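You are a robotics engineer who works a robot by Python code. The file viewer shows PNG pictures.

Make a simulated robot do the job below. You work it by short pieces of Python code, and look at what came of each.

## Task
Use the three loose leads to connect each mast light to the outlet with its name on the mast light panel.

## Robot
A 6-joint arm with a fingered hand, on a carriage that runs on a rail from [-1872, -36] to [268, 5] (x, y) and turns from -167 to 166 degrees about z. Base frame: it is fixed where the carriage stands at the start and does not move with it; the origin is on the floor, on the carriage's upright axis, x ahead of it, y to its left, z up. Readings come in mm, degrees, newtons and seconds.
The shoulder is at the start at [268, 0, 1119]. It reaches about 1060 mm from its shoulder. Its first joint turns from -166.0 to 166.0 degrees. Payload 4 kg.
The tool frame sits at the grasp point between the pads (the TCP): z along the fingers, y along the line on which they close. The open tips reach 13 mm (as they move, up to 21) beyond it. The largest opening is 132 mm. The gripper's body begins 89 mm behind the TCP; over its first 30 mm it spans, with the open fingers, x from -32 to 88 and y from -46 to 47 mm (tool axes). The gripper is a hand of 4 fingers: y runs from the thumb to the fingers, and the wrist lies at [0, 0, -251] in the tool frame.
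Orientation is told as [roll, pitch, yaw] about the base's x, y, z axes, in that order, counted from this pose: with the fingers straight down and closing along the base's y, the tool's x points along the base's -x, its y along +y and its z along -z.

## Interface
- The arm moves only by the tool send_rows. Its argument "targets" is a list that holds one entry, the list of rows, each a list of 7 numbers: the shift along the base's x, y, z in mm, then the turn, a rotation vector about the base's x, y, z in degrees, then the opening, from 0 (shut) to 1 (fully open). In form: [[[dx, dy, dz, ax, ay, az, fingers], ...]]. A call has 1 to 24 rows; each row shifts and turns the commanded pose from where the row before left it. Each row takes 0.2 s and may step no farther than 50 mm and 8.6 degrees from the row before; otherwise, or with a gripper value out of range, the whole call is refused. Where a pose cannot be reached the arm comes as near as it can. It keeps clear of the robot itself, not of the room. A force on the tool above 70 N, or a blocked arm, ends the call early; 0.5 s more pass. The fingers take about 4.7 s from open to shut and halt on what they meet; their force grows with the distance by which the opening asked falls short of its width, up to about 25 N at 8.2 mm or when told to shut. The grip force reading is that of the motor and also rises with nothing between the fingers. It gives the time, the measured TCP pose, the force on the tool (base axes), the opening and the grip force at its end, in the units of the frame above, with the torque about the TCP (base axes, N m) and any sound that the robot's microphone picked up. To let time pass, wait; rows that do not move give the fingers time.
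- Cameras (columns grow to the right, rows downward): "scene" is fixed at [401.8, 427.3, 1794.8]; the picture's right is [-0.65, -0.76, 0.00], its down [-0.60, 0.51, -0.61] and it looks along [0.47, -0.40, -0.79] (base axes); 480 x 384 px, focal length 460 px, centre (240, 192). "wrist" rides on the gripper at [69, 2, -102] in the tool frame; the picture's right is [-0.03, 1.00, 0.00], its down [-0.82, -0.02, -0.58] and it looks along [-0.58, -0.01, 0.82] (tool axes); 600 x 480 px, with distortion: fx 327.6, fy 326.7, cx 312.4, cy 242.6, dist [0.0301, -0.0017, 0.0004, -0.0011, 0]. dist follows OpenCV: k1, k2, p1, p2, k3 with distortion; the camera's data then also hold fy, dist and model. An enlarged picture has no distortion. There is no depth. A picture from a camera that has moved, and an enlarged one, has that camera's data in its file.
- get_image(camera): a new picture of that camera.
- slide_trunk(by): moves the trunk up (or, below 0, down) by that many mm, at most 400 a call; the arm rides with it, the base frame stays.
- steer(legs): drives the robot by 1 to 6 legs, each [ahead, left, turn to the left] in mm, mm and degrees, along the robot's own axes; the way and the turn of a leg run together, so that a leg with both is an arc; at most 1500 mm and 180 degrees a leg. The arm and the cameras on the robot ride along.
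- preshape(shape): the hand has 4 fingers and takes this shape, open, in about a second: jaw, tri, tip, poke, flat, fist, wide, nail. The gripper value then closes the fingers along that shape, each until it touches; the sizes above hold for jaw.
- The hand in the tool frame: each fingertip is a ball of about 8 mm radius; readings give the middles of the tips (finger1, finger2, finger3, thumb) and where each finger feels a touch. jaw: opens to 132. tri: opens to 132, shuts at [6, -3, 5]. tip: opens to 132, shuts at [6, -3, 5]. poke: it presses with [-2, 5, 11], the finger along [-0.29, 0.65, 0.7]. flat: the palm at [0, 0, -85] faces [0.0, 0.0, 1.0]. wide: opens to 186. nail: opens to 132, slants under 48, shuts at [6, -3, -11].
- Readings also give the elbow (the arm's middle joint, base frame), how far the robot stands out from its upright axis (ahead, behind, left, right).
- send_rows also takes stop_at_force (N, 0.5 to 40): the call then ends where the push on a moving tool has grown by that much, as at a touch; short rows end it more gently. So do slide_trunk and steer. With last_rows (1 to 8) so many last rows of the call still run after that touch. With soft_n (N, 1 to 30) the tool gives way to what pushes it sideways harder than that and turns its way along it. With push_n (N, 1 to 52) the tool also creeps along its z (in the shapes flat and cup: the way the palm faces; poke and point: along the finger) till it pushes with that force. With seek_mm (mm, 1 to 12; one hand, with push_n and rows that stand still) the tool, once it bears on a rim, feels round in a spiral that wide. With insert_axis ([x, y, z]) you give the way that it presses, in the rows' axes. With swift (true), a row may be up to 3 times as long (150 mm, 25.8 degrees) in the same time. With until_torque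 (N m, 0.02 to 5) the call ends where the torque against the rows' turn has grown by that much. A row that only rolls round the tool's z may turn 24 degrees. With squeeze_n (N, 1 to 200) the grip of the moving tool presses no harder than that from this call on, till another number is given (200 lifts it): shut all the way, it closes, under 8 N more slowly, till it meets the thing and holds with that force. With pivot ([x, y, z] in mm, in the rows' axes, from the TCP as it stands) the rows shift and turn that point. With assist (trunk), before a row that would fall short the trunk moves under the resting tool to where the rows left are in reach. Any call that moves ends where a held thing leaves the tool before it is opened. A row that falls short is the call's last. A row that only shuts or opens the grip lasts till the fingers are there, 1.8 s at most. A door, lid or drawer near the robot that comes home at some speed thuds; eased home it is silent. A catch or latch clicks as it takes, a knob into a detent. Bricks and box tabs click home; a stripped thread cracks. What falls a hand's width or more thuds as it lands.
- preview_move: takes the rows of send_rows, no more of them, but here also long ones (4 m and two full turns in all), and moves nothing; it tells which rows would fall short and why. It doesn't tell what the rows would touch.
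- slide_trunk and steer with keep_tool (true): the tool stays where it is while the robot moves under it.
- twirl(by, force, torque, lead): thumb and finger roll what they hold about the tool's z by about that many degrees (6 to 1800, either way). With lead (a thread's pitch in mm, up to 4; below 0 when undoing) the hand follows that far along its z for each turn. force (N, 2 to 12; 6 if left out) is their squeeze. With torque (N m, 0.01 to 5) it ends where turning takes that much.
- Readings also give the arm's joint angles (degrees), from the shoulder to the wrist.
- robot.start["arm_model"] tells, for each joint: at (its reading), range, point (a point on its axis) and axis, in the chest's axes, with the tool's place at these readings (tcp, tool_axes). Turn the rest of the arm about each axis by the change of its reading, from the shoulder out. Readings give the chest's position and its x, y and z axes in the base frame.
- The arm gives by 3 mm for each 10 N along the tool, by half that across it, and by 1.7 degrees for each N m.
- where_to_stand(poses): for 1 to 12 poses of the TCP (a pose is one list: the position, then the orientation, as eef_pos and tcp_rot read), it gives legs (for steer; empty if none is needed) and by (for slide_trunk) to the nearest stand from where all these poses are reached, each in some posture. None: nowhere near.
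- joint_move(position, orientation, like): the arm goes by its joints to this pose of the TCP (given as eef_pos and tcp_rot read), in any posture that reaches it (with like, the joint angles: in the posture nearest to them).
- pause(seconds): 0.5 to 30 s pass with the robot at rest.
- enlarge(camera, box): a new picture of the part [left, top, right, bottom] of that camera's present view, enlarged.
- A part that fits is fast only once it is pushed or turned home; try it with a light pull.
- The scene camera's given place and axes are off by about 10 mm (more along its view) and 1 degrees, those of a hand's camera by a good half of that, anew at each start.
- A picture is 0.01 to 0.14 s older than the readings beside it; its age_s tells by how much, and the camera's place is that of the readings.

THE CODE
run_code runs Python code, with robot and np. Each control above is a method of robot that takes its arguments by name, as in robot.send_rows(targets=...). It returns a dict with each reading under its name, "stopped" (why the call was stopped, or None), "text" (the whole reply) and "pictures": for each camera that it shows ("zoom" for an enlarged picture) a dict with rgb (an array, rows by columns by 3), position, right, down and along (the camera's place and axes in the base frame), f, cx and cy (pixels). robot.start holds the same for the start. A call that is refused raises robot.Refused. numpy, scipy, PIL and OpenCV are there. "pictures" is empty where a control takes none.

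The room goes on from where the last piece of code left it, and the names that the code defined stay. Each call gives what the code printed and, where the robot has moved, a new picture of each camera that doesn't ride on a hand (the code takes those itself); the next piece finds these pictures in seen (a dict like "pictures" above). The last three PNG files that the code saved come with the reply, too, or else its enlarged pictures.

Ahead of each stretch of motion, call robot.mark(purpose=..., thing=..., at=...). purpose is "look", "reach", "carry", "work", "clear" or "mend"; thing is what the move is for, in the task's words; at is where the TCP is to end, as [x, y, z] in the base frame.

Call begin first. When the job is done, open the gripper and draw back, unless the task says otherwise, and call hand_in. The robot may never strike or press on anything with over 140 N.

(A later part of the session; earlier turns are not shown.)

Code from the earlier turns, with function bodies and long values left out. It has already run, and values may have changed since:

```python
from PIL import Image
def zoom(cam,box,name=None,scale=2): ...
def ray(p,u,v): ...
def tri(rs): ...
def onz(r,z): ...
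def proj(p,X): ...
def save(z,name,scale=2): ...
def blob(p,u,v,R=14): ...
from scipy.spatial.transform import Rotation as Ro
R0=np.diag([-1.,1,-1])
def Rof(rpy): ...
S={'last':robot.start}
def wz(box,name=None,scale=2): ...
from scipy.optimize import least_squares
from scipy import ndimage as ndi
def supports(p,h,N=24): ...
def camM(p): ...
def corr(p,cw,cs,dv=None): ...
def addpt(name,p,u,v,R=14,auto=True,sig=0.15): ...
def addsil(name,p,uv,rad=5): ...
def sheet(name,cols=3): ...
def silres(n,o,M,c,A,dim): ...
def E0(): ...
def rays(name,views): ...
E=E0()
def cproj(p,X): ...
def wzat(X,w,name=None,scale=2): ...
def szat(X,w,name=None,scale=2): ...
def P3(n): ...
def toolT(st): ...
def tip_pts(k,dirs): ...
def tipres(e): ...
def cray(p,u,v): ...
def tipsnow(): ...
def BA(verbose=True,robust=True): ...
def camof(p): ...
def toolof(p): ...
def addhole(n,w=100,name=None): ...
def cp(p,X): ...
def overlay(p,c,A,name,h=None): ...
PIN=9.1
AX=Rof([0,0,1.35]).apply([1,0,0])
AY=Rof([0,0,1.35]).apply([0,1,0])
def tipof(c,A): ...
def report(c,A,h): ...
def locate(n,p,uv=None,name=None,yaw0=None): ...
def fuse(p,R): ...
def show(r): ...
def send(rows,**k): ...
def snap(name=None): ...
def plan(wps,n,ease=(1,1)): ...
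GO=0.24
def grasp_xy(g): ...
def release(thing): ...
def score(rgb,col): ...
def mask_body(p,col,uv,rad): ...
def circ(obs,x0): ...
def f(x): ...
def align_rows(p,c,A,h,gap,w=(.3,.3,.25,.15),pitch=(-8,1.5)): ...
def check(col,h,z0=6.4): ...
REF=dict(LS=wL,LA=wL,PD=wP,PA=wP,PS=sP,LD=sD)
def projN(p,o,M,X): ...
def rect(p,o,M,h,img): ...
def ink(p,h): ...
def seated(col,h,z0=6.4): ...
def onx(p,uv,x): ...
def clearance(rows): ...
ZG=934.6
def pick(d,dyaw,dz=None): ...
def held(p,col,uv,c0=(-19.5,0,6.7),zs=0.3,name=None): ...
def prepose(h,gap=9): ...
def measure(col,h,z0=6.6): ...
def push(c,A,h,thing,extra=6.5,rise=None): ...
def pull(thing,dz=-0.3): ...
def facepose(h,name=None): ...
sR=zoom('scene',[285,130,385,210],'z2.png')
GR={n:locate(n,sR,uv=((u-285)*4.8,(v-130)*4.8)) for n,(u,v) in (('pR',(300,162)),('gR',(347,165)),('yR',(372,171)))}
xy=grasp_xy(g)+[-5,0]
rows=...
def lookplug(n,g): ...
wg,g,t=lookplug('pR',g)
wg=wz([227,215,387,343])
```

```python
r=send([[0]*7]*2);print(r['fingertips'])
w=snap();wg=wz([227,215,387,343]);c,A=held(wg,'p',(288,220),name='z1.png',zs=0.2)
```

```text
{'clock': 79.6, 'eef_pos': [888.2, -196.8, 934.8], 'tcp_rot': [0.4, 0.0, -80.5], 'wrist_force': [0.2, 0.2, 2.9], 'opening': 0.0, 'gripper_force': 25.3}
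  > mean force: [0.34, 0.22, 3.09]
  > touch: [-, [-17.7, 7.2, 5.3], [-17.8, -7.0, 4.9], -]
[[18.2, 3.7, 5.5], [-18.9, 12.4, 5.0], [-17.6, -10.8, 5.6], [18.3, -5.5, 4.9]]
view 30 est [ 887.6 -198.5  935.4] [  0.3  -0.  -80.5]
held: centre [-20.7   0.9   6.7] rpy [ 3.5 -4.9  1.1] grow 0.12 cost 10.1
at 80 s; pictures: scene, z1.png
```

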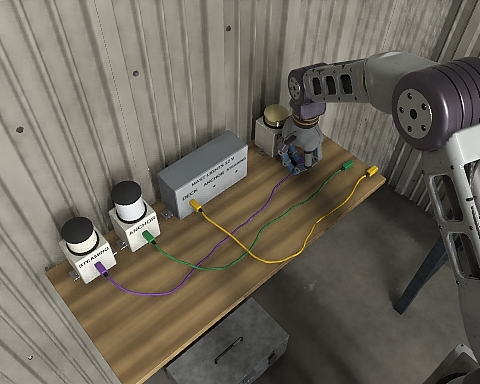

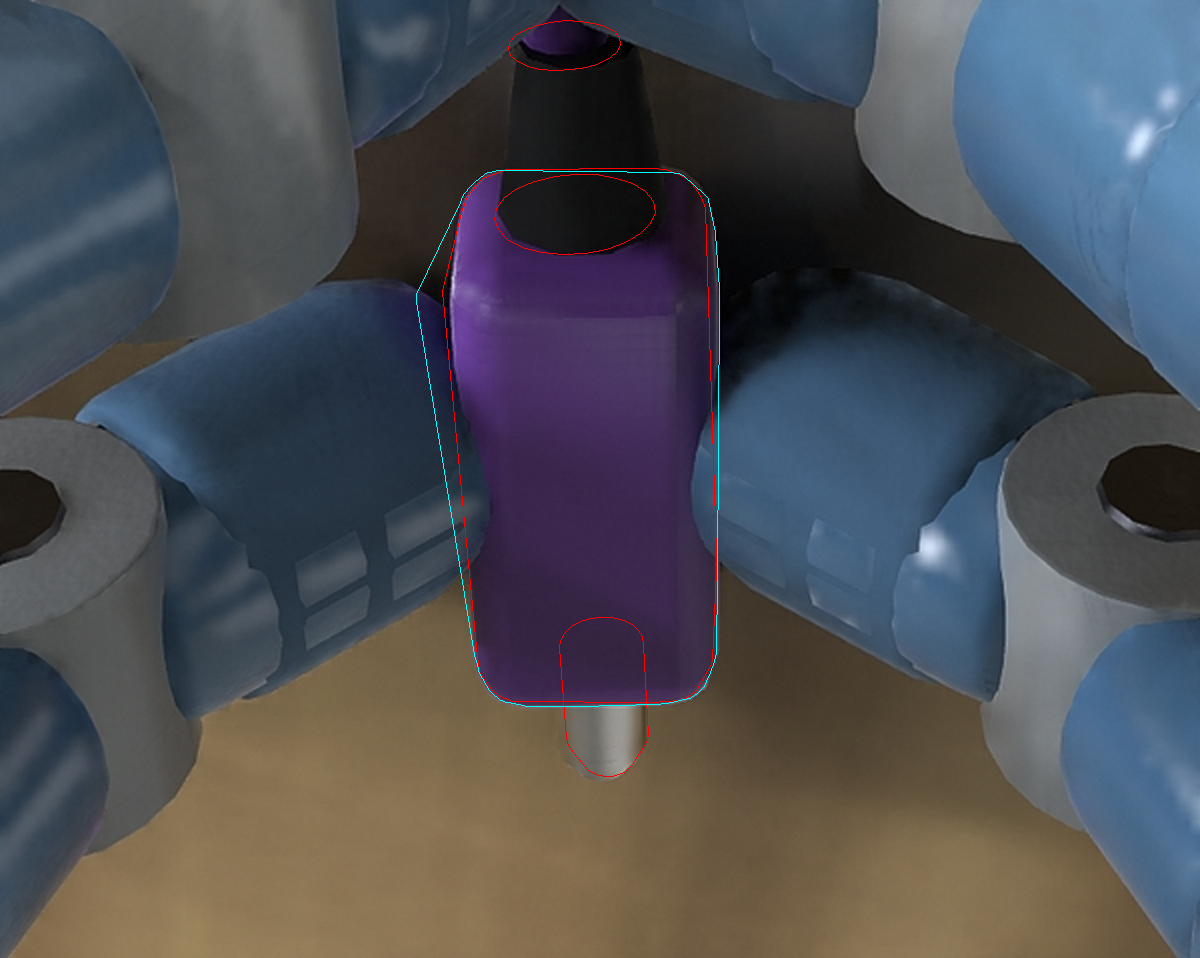

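```python
def prepose(h,gap=9,pmax=3.0):
    x=S['hx'];rpy=np.array([0,np.clip(-x[4],-6,pmax),1.35-x[5]])
    tip=x[:3]+R0@Rof(x[3:6]).apply([E['dim'][0]/2+PIN,0,0])
    return E[h]-gap*AX-Rof(rpy).apply(R0@tip),rpy
S['hx'][[0,2,5]]=[-20.3,6.1,0.5]
pp,rpy=prepose('PS');print(pp,rpy);p0=S['p']
rows=plan([(p0+[-2,3,16],(0,0,-80.5),0),((874,-135,970),(0,0,-72),0),((870,-65,975),(0,1.5,-36),0),((880,-52,974),(0,2.6,-10),0),(pp,rpy,0)],17)
assert clearance(rows)>3
robot.mark(purpose='carry',thing='right plug of the purple lead',at=[float(x) for x in pp])
r=send(rows)
wg,c,A=measure('p','PS',6.1)
```

```text
[896.1 -51.8 972.4] [0.  3.  0.9]
gap to the faces [6, 8, 11, 14, 15, 15, 16, 17, 20, 22, 25, 25, 25, 24, 21, 18, 17]
{'clock': 83.4, 'eef_pos': [896.7, -51.5, 971.5], 'tcp_rot': [0.0, 2.9, 0.5], 'wrist_force': [0.7, 0.4, -0.4], 'opening': 0.0, 'gripper_force': 24.2}
  > touch: [-, [-18.0, 7.0, 4.9], [-18.1, -7.4, 5.6], -]
view 31 est [896.  -52.1 972. ] [0.  3.  0.7]
face fit [-1.5  1.2  0.7] rms 0.054 used 1.0
held: centre [-20.2   1.1   6.1] rpy [-0.4 -5.2 -0.4] grow 0.02 cost 1.9
tip-hole (along, left, up) [-11.27  -1.08  -0.09] plug rpy [-0.44 -2.3   0.16]
hole predicted at [625.7 817.7]
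at 83 s; pictures: scene, w.png, z1.png, z2.png
```

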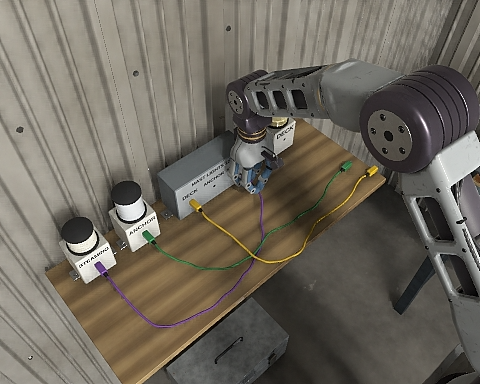

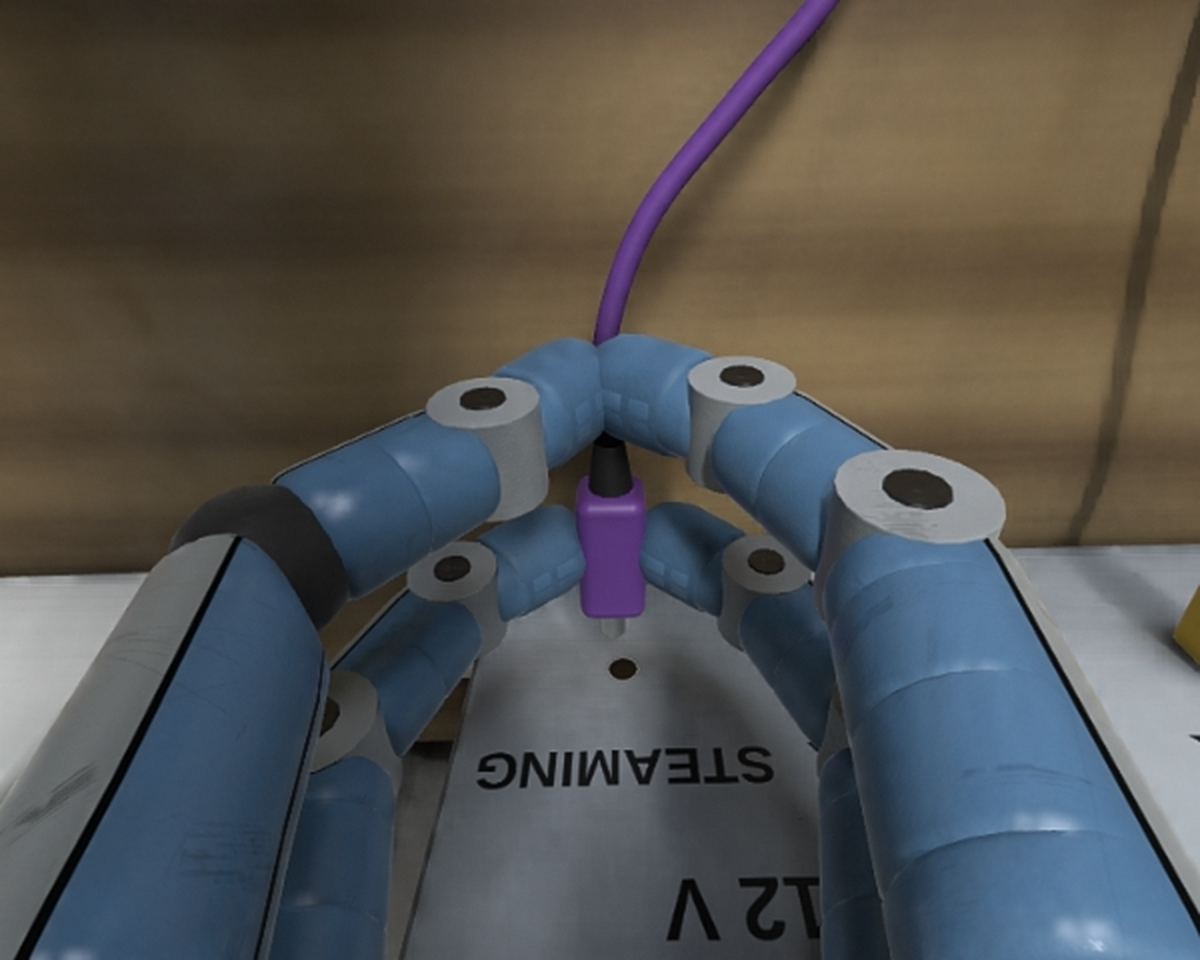

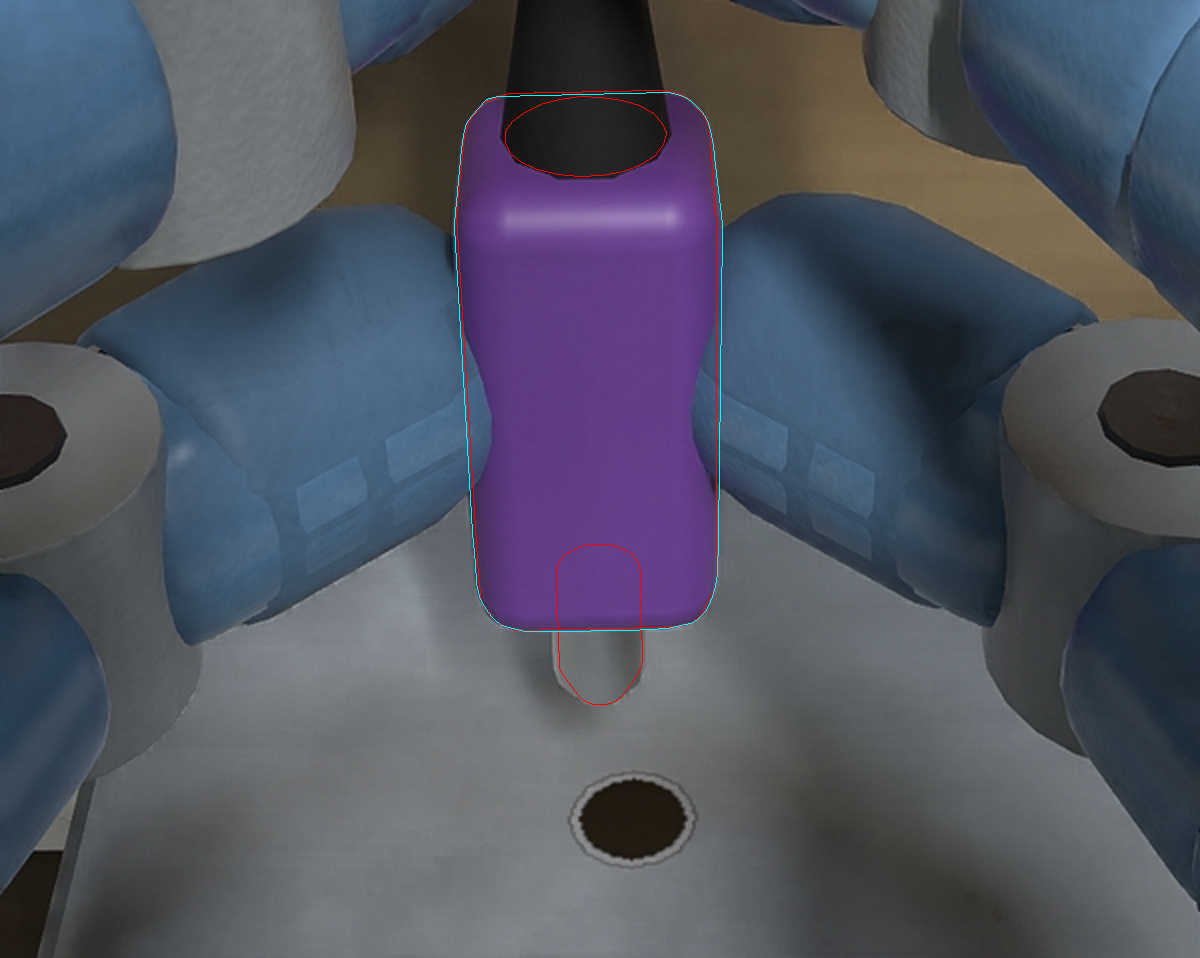

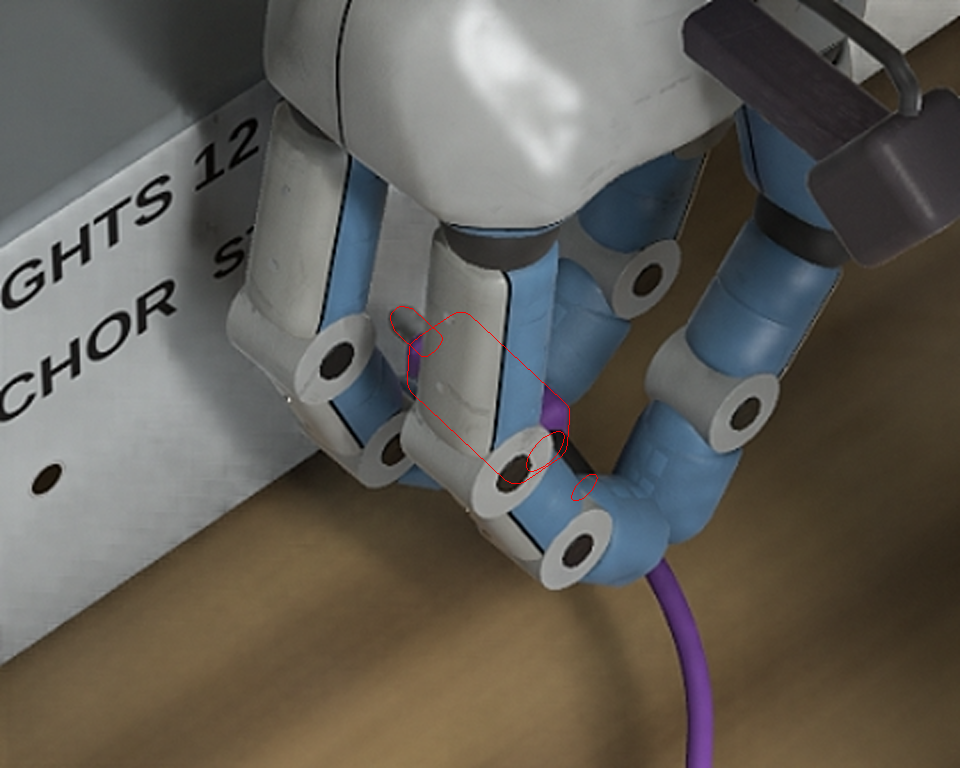

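```python
r=push(c-0.45*AY,A,'PS',"purple plug into the panel's STEAMING outlet")
wg,c,A=seated('p','PS',6.1)
if 'snap' in r['text'] and not r['stopped']:
    r=pull("the purple plug in the panel's STEAMING outlet")
    wg,c,A=seated('p','PS',6.1)
sR=zoom('scene',[305,130,405,210],'z2.png')
GR={n:locate(n,sR,uv=((u-305)*4.8,(v-130)*4.8)) for n,(u,v) in (('gR',(347,165)),('yR',(372,171)))}
zoom('scene',[80,100,400,356],'z3.png');
```

```text
{'clock': 87.0, 'eef_pos': [917.8, -51.4, 971.7], 'tcp_rot': [0.1, 3.7, 0.6], 'wrist_force': [-6.2, 0.3, 3.1], 'opening': 0.0, 'gripper_force': 25.1}
  > mean force: [-21.36, 0.06, 4.23]
  > touch: [-, [-18.0, 7.7, 4.8], [-17.7, -6.3, 4.6], -]
  > heard: snap
  > stopped in row 15: the force on the tool changed by as much as was asked; the commanded pose now lies on the row's line, as far along as the tool got
view 32 est [917.8 -51.4 971.7] [0.1 3.7 0.6]
face fit [-2.6  0.1  1.9] rms 0.127 used 0.74
held: centre [-19.7   1.2   6.1] rpy [-0.5 -7.7  0.5] grow 0.07 cost 2.7
tip-hole (along, left, up) [7.49 0.64 1.91] plug rpy [-0.38 -4.    1.11]
gR [ 808.5 -295.2  -84.9] cost 9.1
yR [ 756.4 -332.9  -90.6] cost 47.4
at 87 s; pictures: scene, z1.png, z2.png, z3.png
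```

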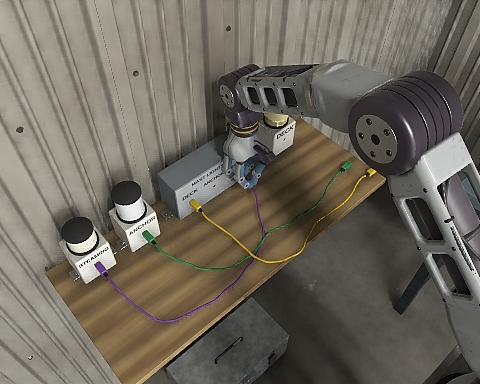

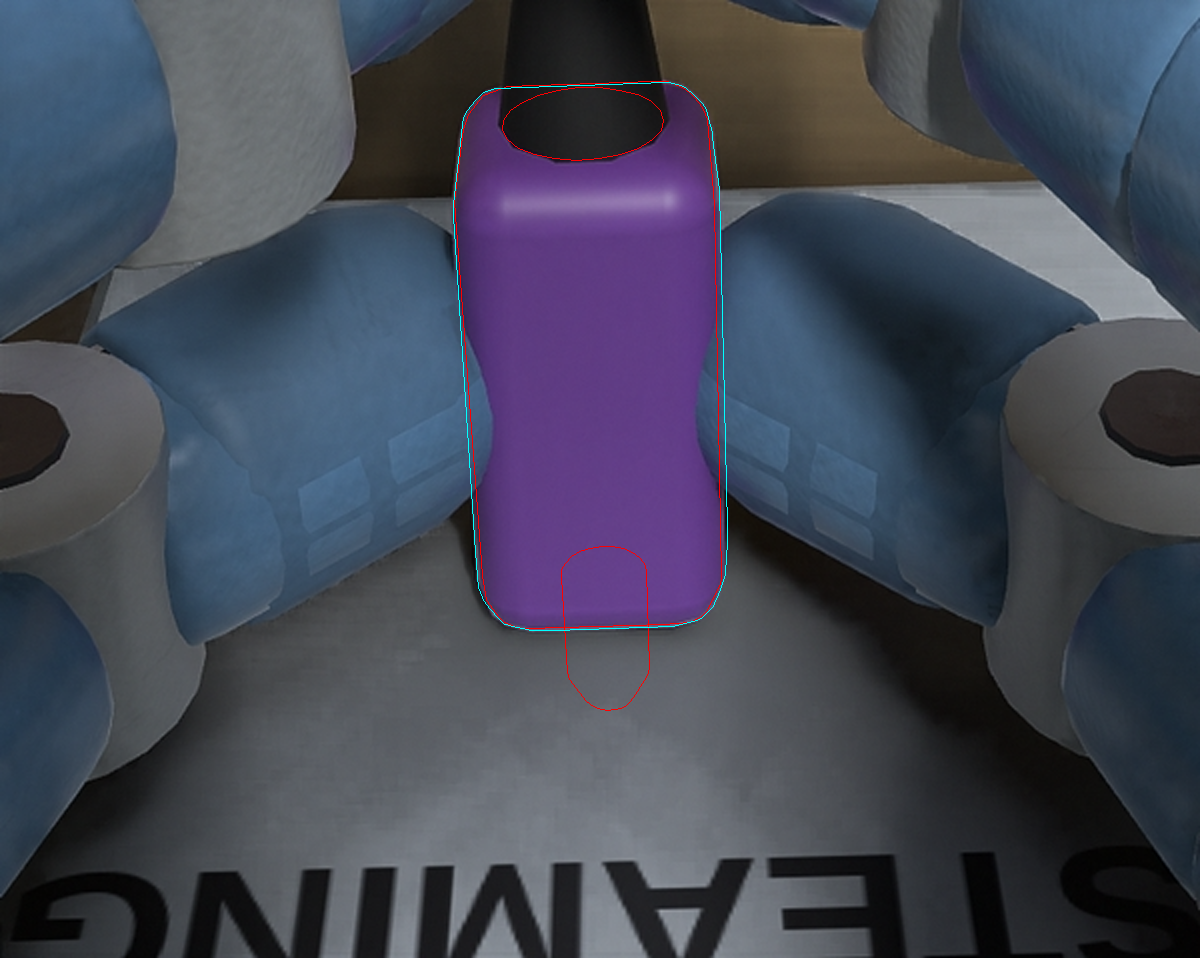

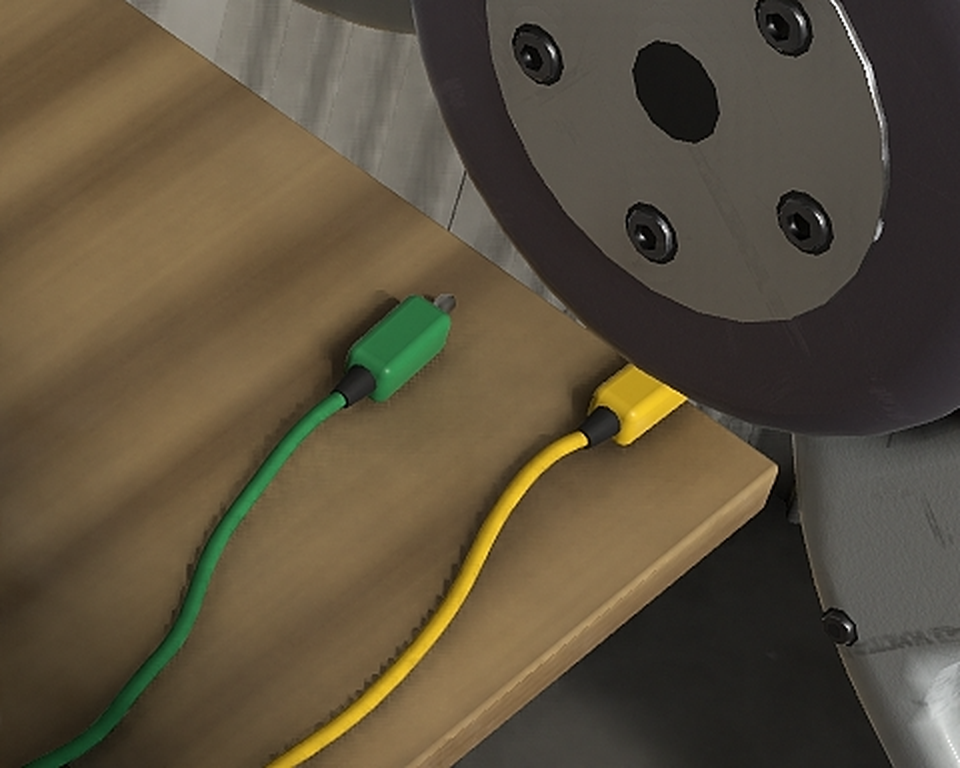

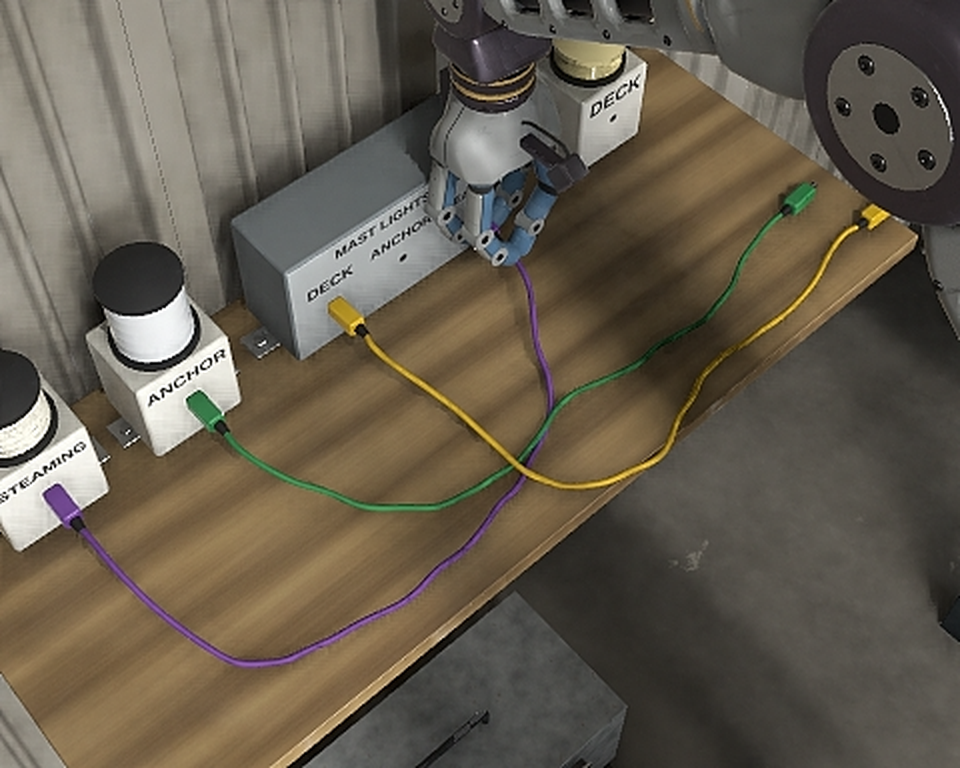

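```python
def pull(thing,dz=-0.3,k=0.41):
    l=S['last'];F=np.array(l['wrist_force'] if l['stopped'] else l.get('mean force',l['wrist_force']));L=(-F[0]+2.8)*k
    robot.mark(purpose='work',thing='light pull on '+thing,at=[float(x) for x in S['p']-AX*L])
    v=-AX*L+np.array([0,0,dz])
    return send([list(v*s)+[0,0,0,0] for s in (.35,.3,.22,.13,0,0,0)])
r=pull("the purple plug in the panel's STEAMING outlet",dz=1.0,k=0.28)
wg,c,A=seated('p','PS',6.1)
```

```text
{'clock': 88.4, 'eef_pos': [917.3, -51.7, 971.9], 'tcp_rot': [0.0, 3.6, 0.8], 'wrist_force': [2.7, 2.0, 0.7], 'opening': 0.0, 'gripper_force': 24.9}
  > mean force: [1.26, 0.95, 0.83]
  > touch: [-, [-17.8, 8.2, 5.3], [-17.1, -5.8, 4.9], -]
view 33 est [915.9 -51.4 972.3] [0.1 3.6 0.7]
face fit [-2.4 -0.1  1.5] rms 0.129 used 0.74
held: centre [-20.1   1.4   6.1] rpy [-0.5 -7.5  0.6] grow 0.05 cost 3.2
tip-hole (along, left, up) [7.33 0.61 2.12] plug rpy [-0.47 -3.95  1.27]
at 88 s; pictures: scene, z1.png
```

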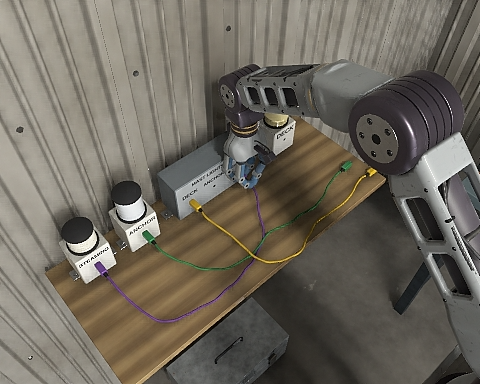

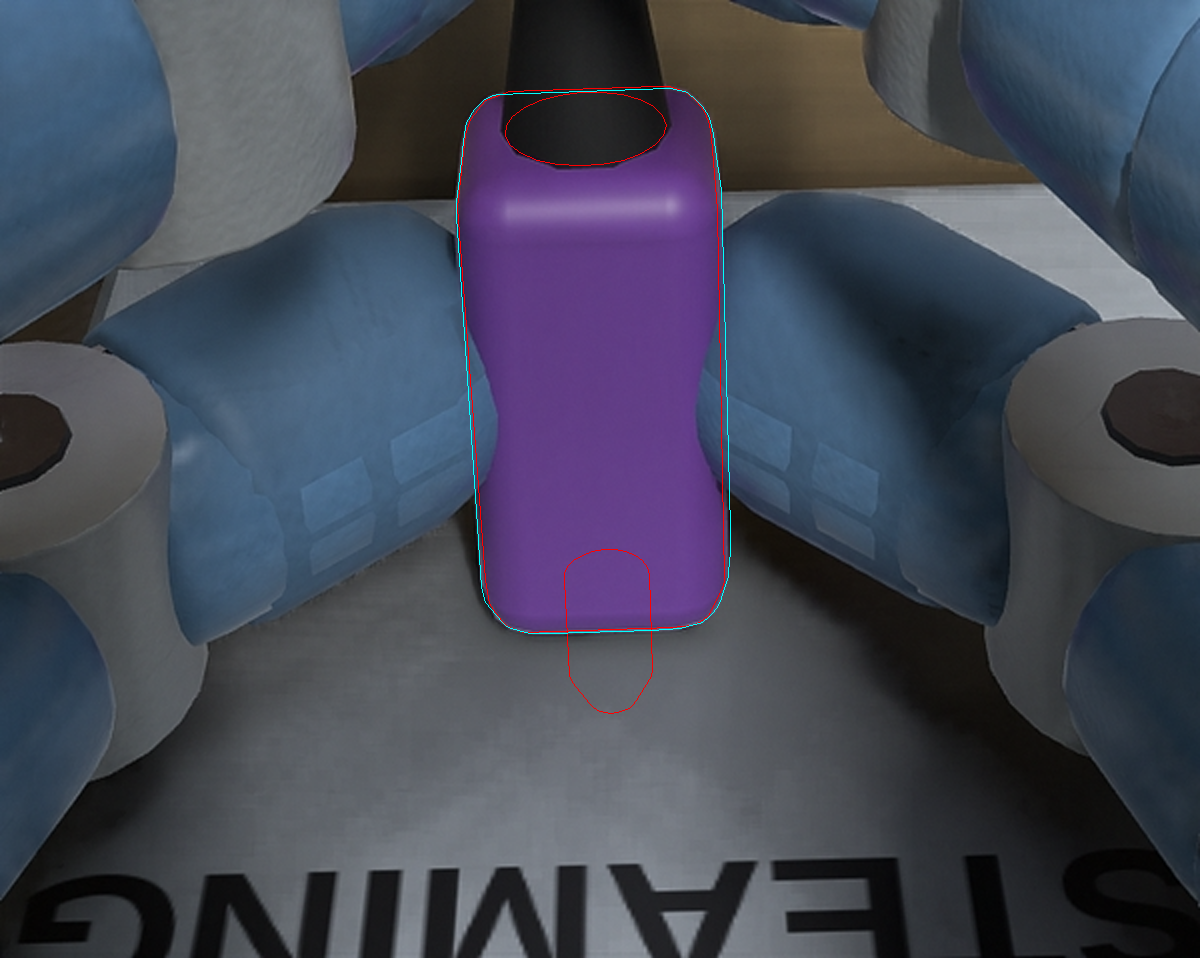

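```python
release('right plug of the purple lead')
g=np.array([756.3,-332.6,-89.8]);xy=grasp_xy(g)
rows=plan([((830,-170,1005),(0,1.5,-45),GO),((xy[0]+2,xy[1]+8,976),(0,0,g[2]+2),GO),((*xy,955),(0,0,g[2]),GO)],14)
assert clearance(rows)>4
robot.mark(purpose='reach',thing='right plug of the yellow lead',at=[float(xy[0]),float(xy[1]),ZG])
r=send(rows)
wg,g,t=lookplug('yR',g)
zoom('scene',[160,110,330,246],'z3.png');
```

```text
{'clock': 90.5, 'eef_pos': [899.9, -50.6, 1003.8], 'tcp_rot': [0.0, 3.4, 0.5], 'wrist_force': [0.1, -0.2, -1.4], 'opening': 31.8, 'gripper_force': 0.1}
gap to the faces [17, 19, 23, 29, 35, 42, 51, 60, 71, 85, 101, 117, 130, 137, 141, 142, 142]
{'clock': 94.3, 'eef_pos': [755.7, -313.7, 954.4], 'tcp_rot': [0.1, 0.0, -89.7], 'wrist_force': [0.6, 0.4, -0.3], 'opening': 31.7, 'gripper_force': 0.0}
view 34 est [ 755.4 -314.1  954.8] [  0.   -0.  -89.7]
yR [ 755.3 -334.2  -89.8] cost 1.3
to go [1.4 1.1] [ 753.9 -315.9  955. ] [[ 780. -295.  950.]
 [ 780. -331.  950.]
 [ 732. -331.  950.]
 [ 732. -295.  949.]]
at 94 s; pictures: scene, w.png, z1.png, z3.png
```

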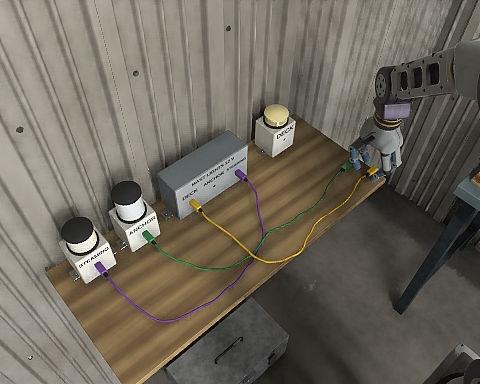

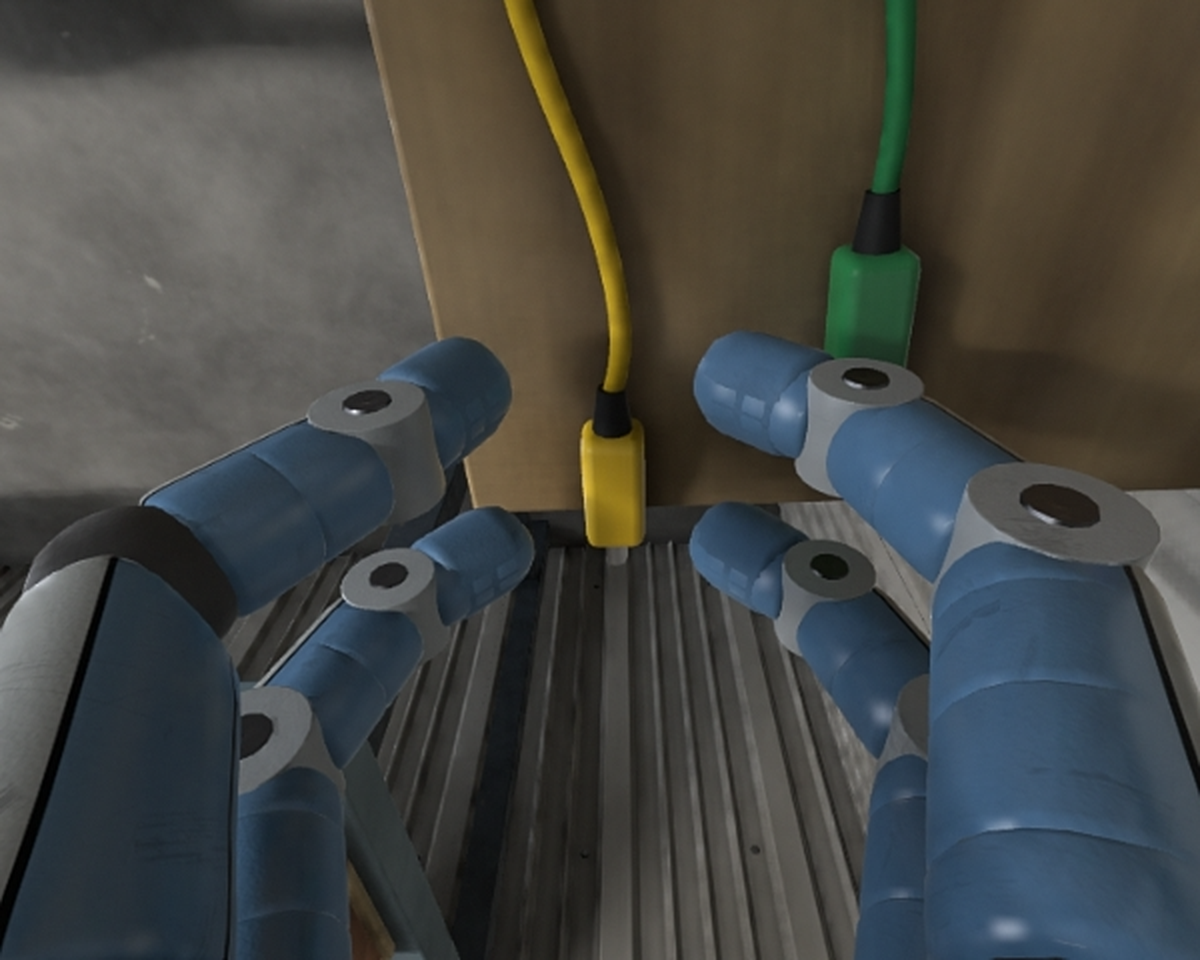

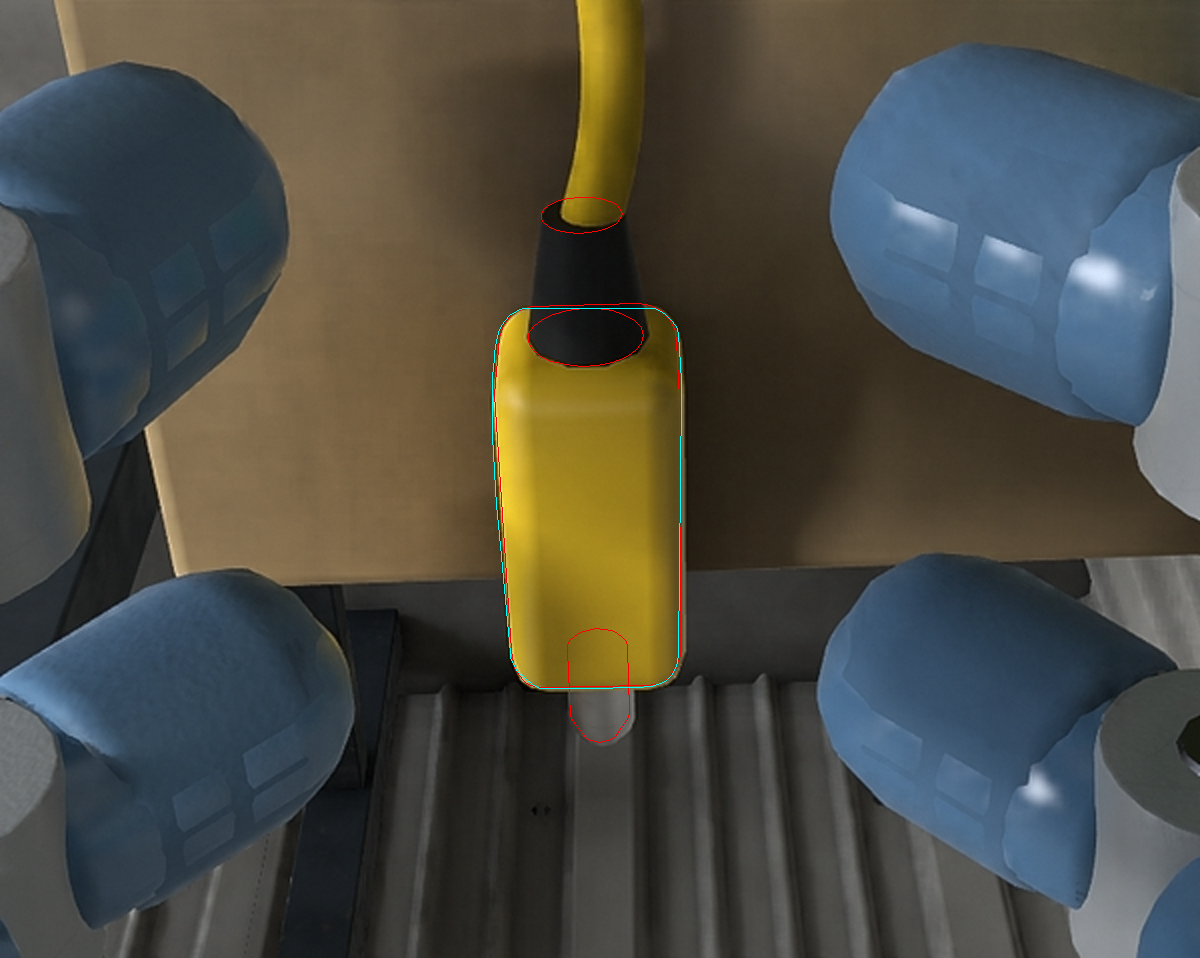

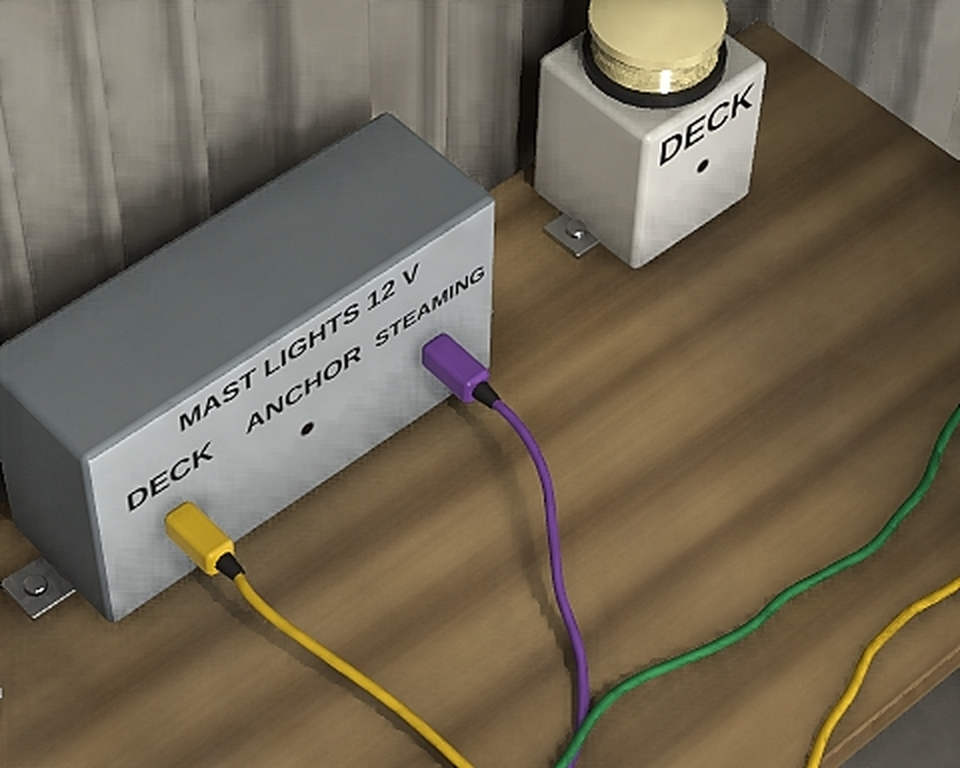

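```python
r=pick((0.9,1.0),0,dz=-20.1)
w=snap();wg=wz([227,215,387,343]);c,A=held(wg,'y',(288,220),name='z1.png',zs=0.2);print(tipsnow())
```

```text
{'clock': 97.6, 'eef_pos': [757.3, -312.9, 935.6], 'tcp_rot': [0.2, 0.0, -89.6], 'wrist_force': [-0.2, -0.5, -1.0], 'opening': 8.0, 'gripper_force': 9.5}
  > mean force: [-0.32, -0.12, 0.08]
  > touch: [-, [-18.7, 7.8, 5.7], [-17.8, -6.7, 5.3], -]
[[17.7, 7.0, 2.8], [-17.6, 12.0, 5.6], [-18.7, -12.1, 4.0], [18.4, -6.6, 2.9]]
view 35 est [ 756.4 -313.2  935.1] [  0.1  -0.  -89.7]
held: centre [-20.7   0.3   6.7] rpy [ 6.2 -0.7  5. ] grow -0.32 cost 24.3
[[ 764. -294.  932.]
 [ 769. -330.  930.]
 [ 745. -330.  930.]
 [ 750. -294.  932.]]
at 98 s; pictures: scene, z1.png
```

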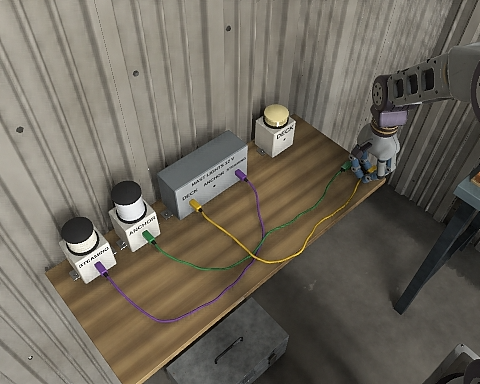

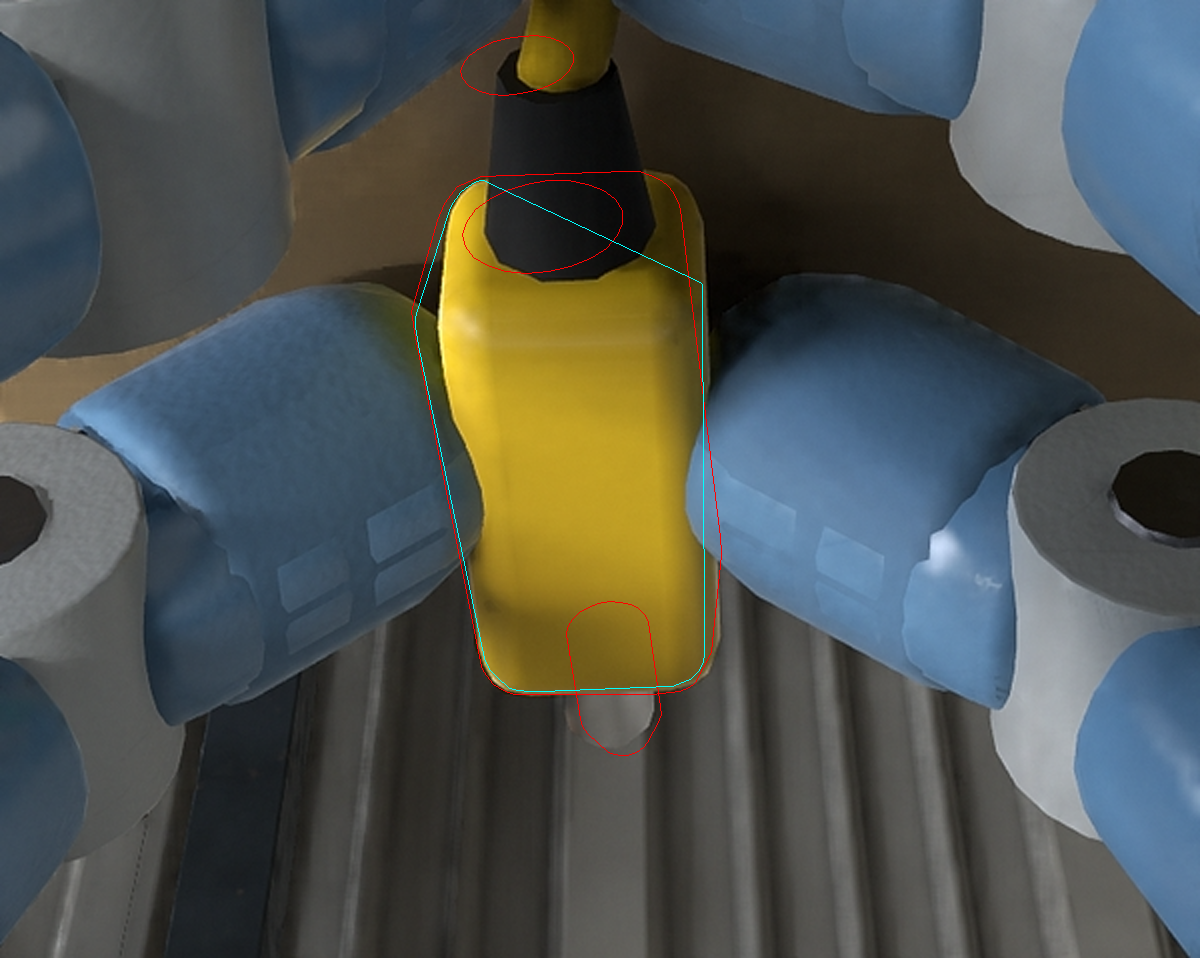

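```python
S['hx']=np.array([-20.5,0.8,7.0,0,2.3,1.8,0])
pp,rpy=prepose('LD');pp=pp+[0.7,1.0,0];print(pp,rpy);p0=S['p']
rows=[[0]*7]+plan([(p0+[1,2,18],(0,0,-89.5),0),((798,-272,976),(0,-1,-55),0),((860,-222,975),(0,-2,-14),0),(pp,rpy,0)],17)
assert clearance(rows)>4
robot.mark(purpose='carry',thing='right plug of the yellow lead',at=[float(x) for x in pp])
r=send(rows)
wg,c,A=measure('y','LD',7.0)
```

```text
[ 899.3 -212.6  972.1] [ 0.  -2.3 -0.4]
gap to the faces [142, 142, 141, 139, 132, 122, 112, 102, 94, 87, 80, 75, 69, 63, 56, 49, 41, 33, 27, 24]
{'clock': 102.0, 'eef_pos': [899.0, -209.9, 971.3], 'tcp_rot': [-0.2, -2.3, -0.6], 'wrist_force': [-0.2, 0.5, -0.4], 'opening': 5.7, 'gripper_force': 24.8}
  > touch: [-, [-19.0, 6.7, 4.2], [-18.2, -7.7, 3.8], -]
view 36 est [ 899.3 -211.7  971.8] [-0.1 -2.3 -0.5]
face fit [-1.   0.4  1.1] rms 0.052 used 1.0
held: centre [-21.3   0.6   7. ] rpy [ 1.6 -0.7  2.3] grow -0.15 cost 3.8
tip-hole (along, left, up) [-8.34  2.34  2.18] plug rpy [ 1.33 -3.01  1.8 ]
hole predicted at [583.8 727.1]
at 102 s; pictures: scene, w.png, z1.png, z2.png
```

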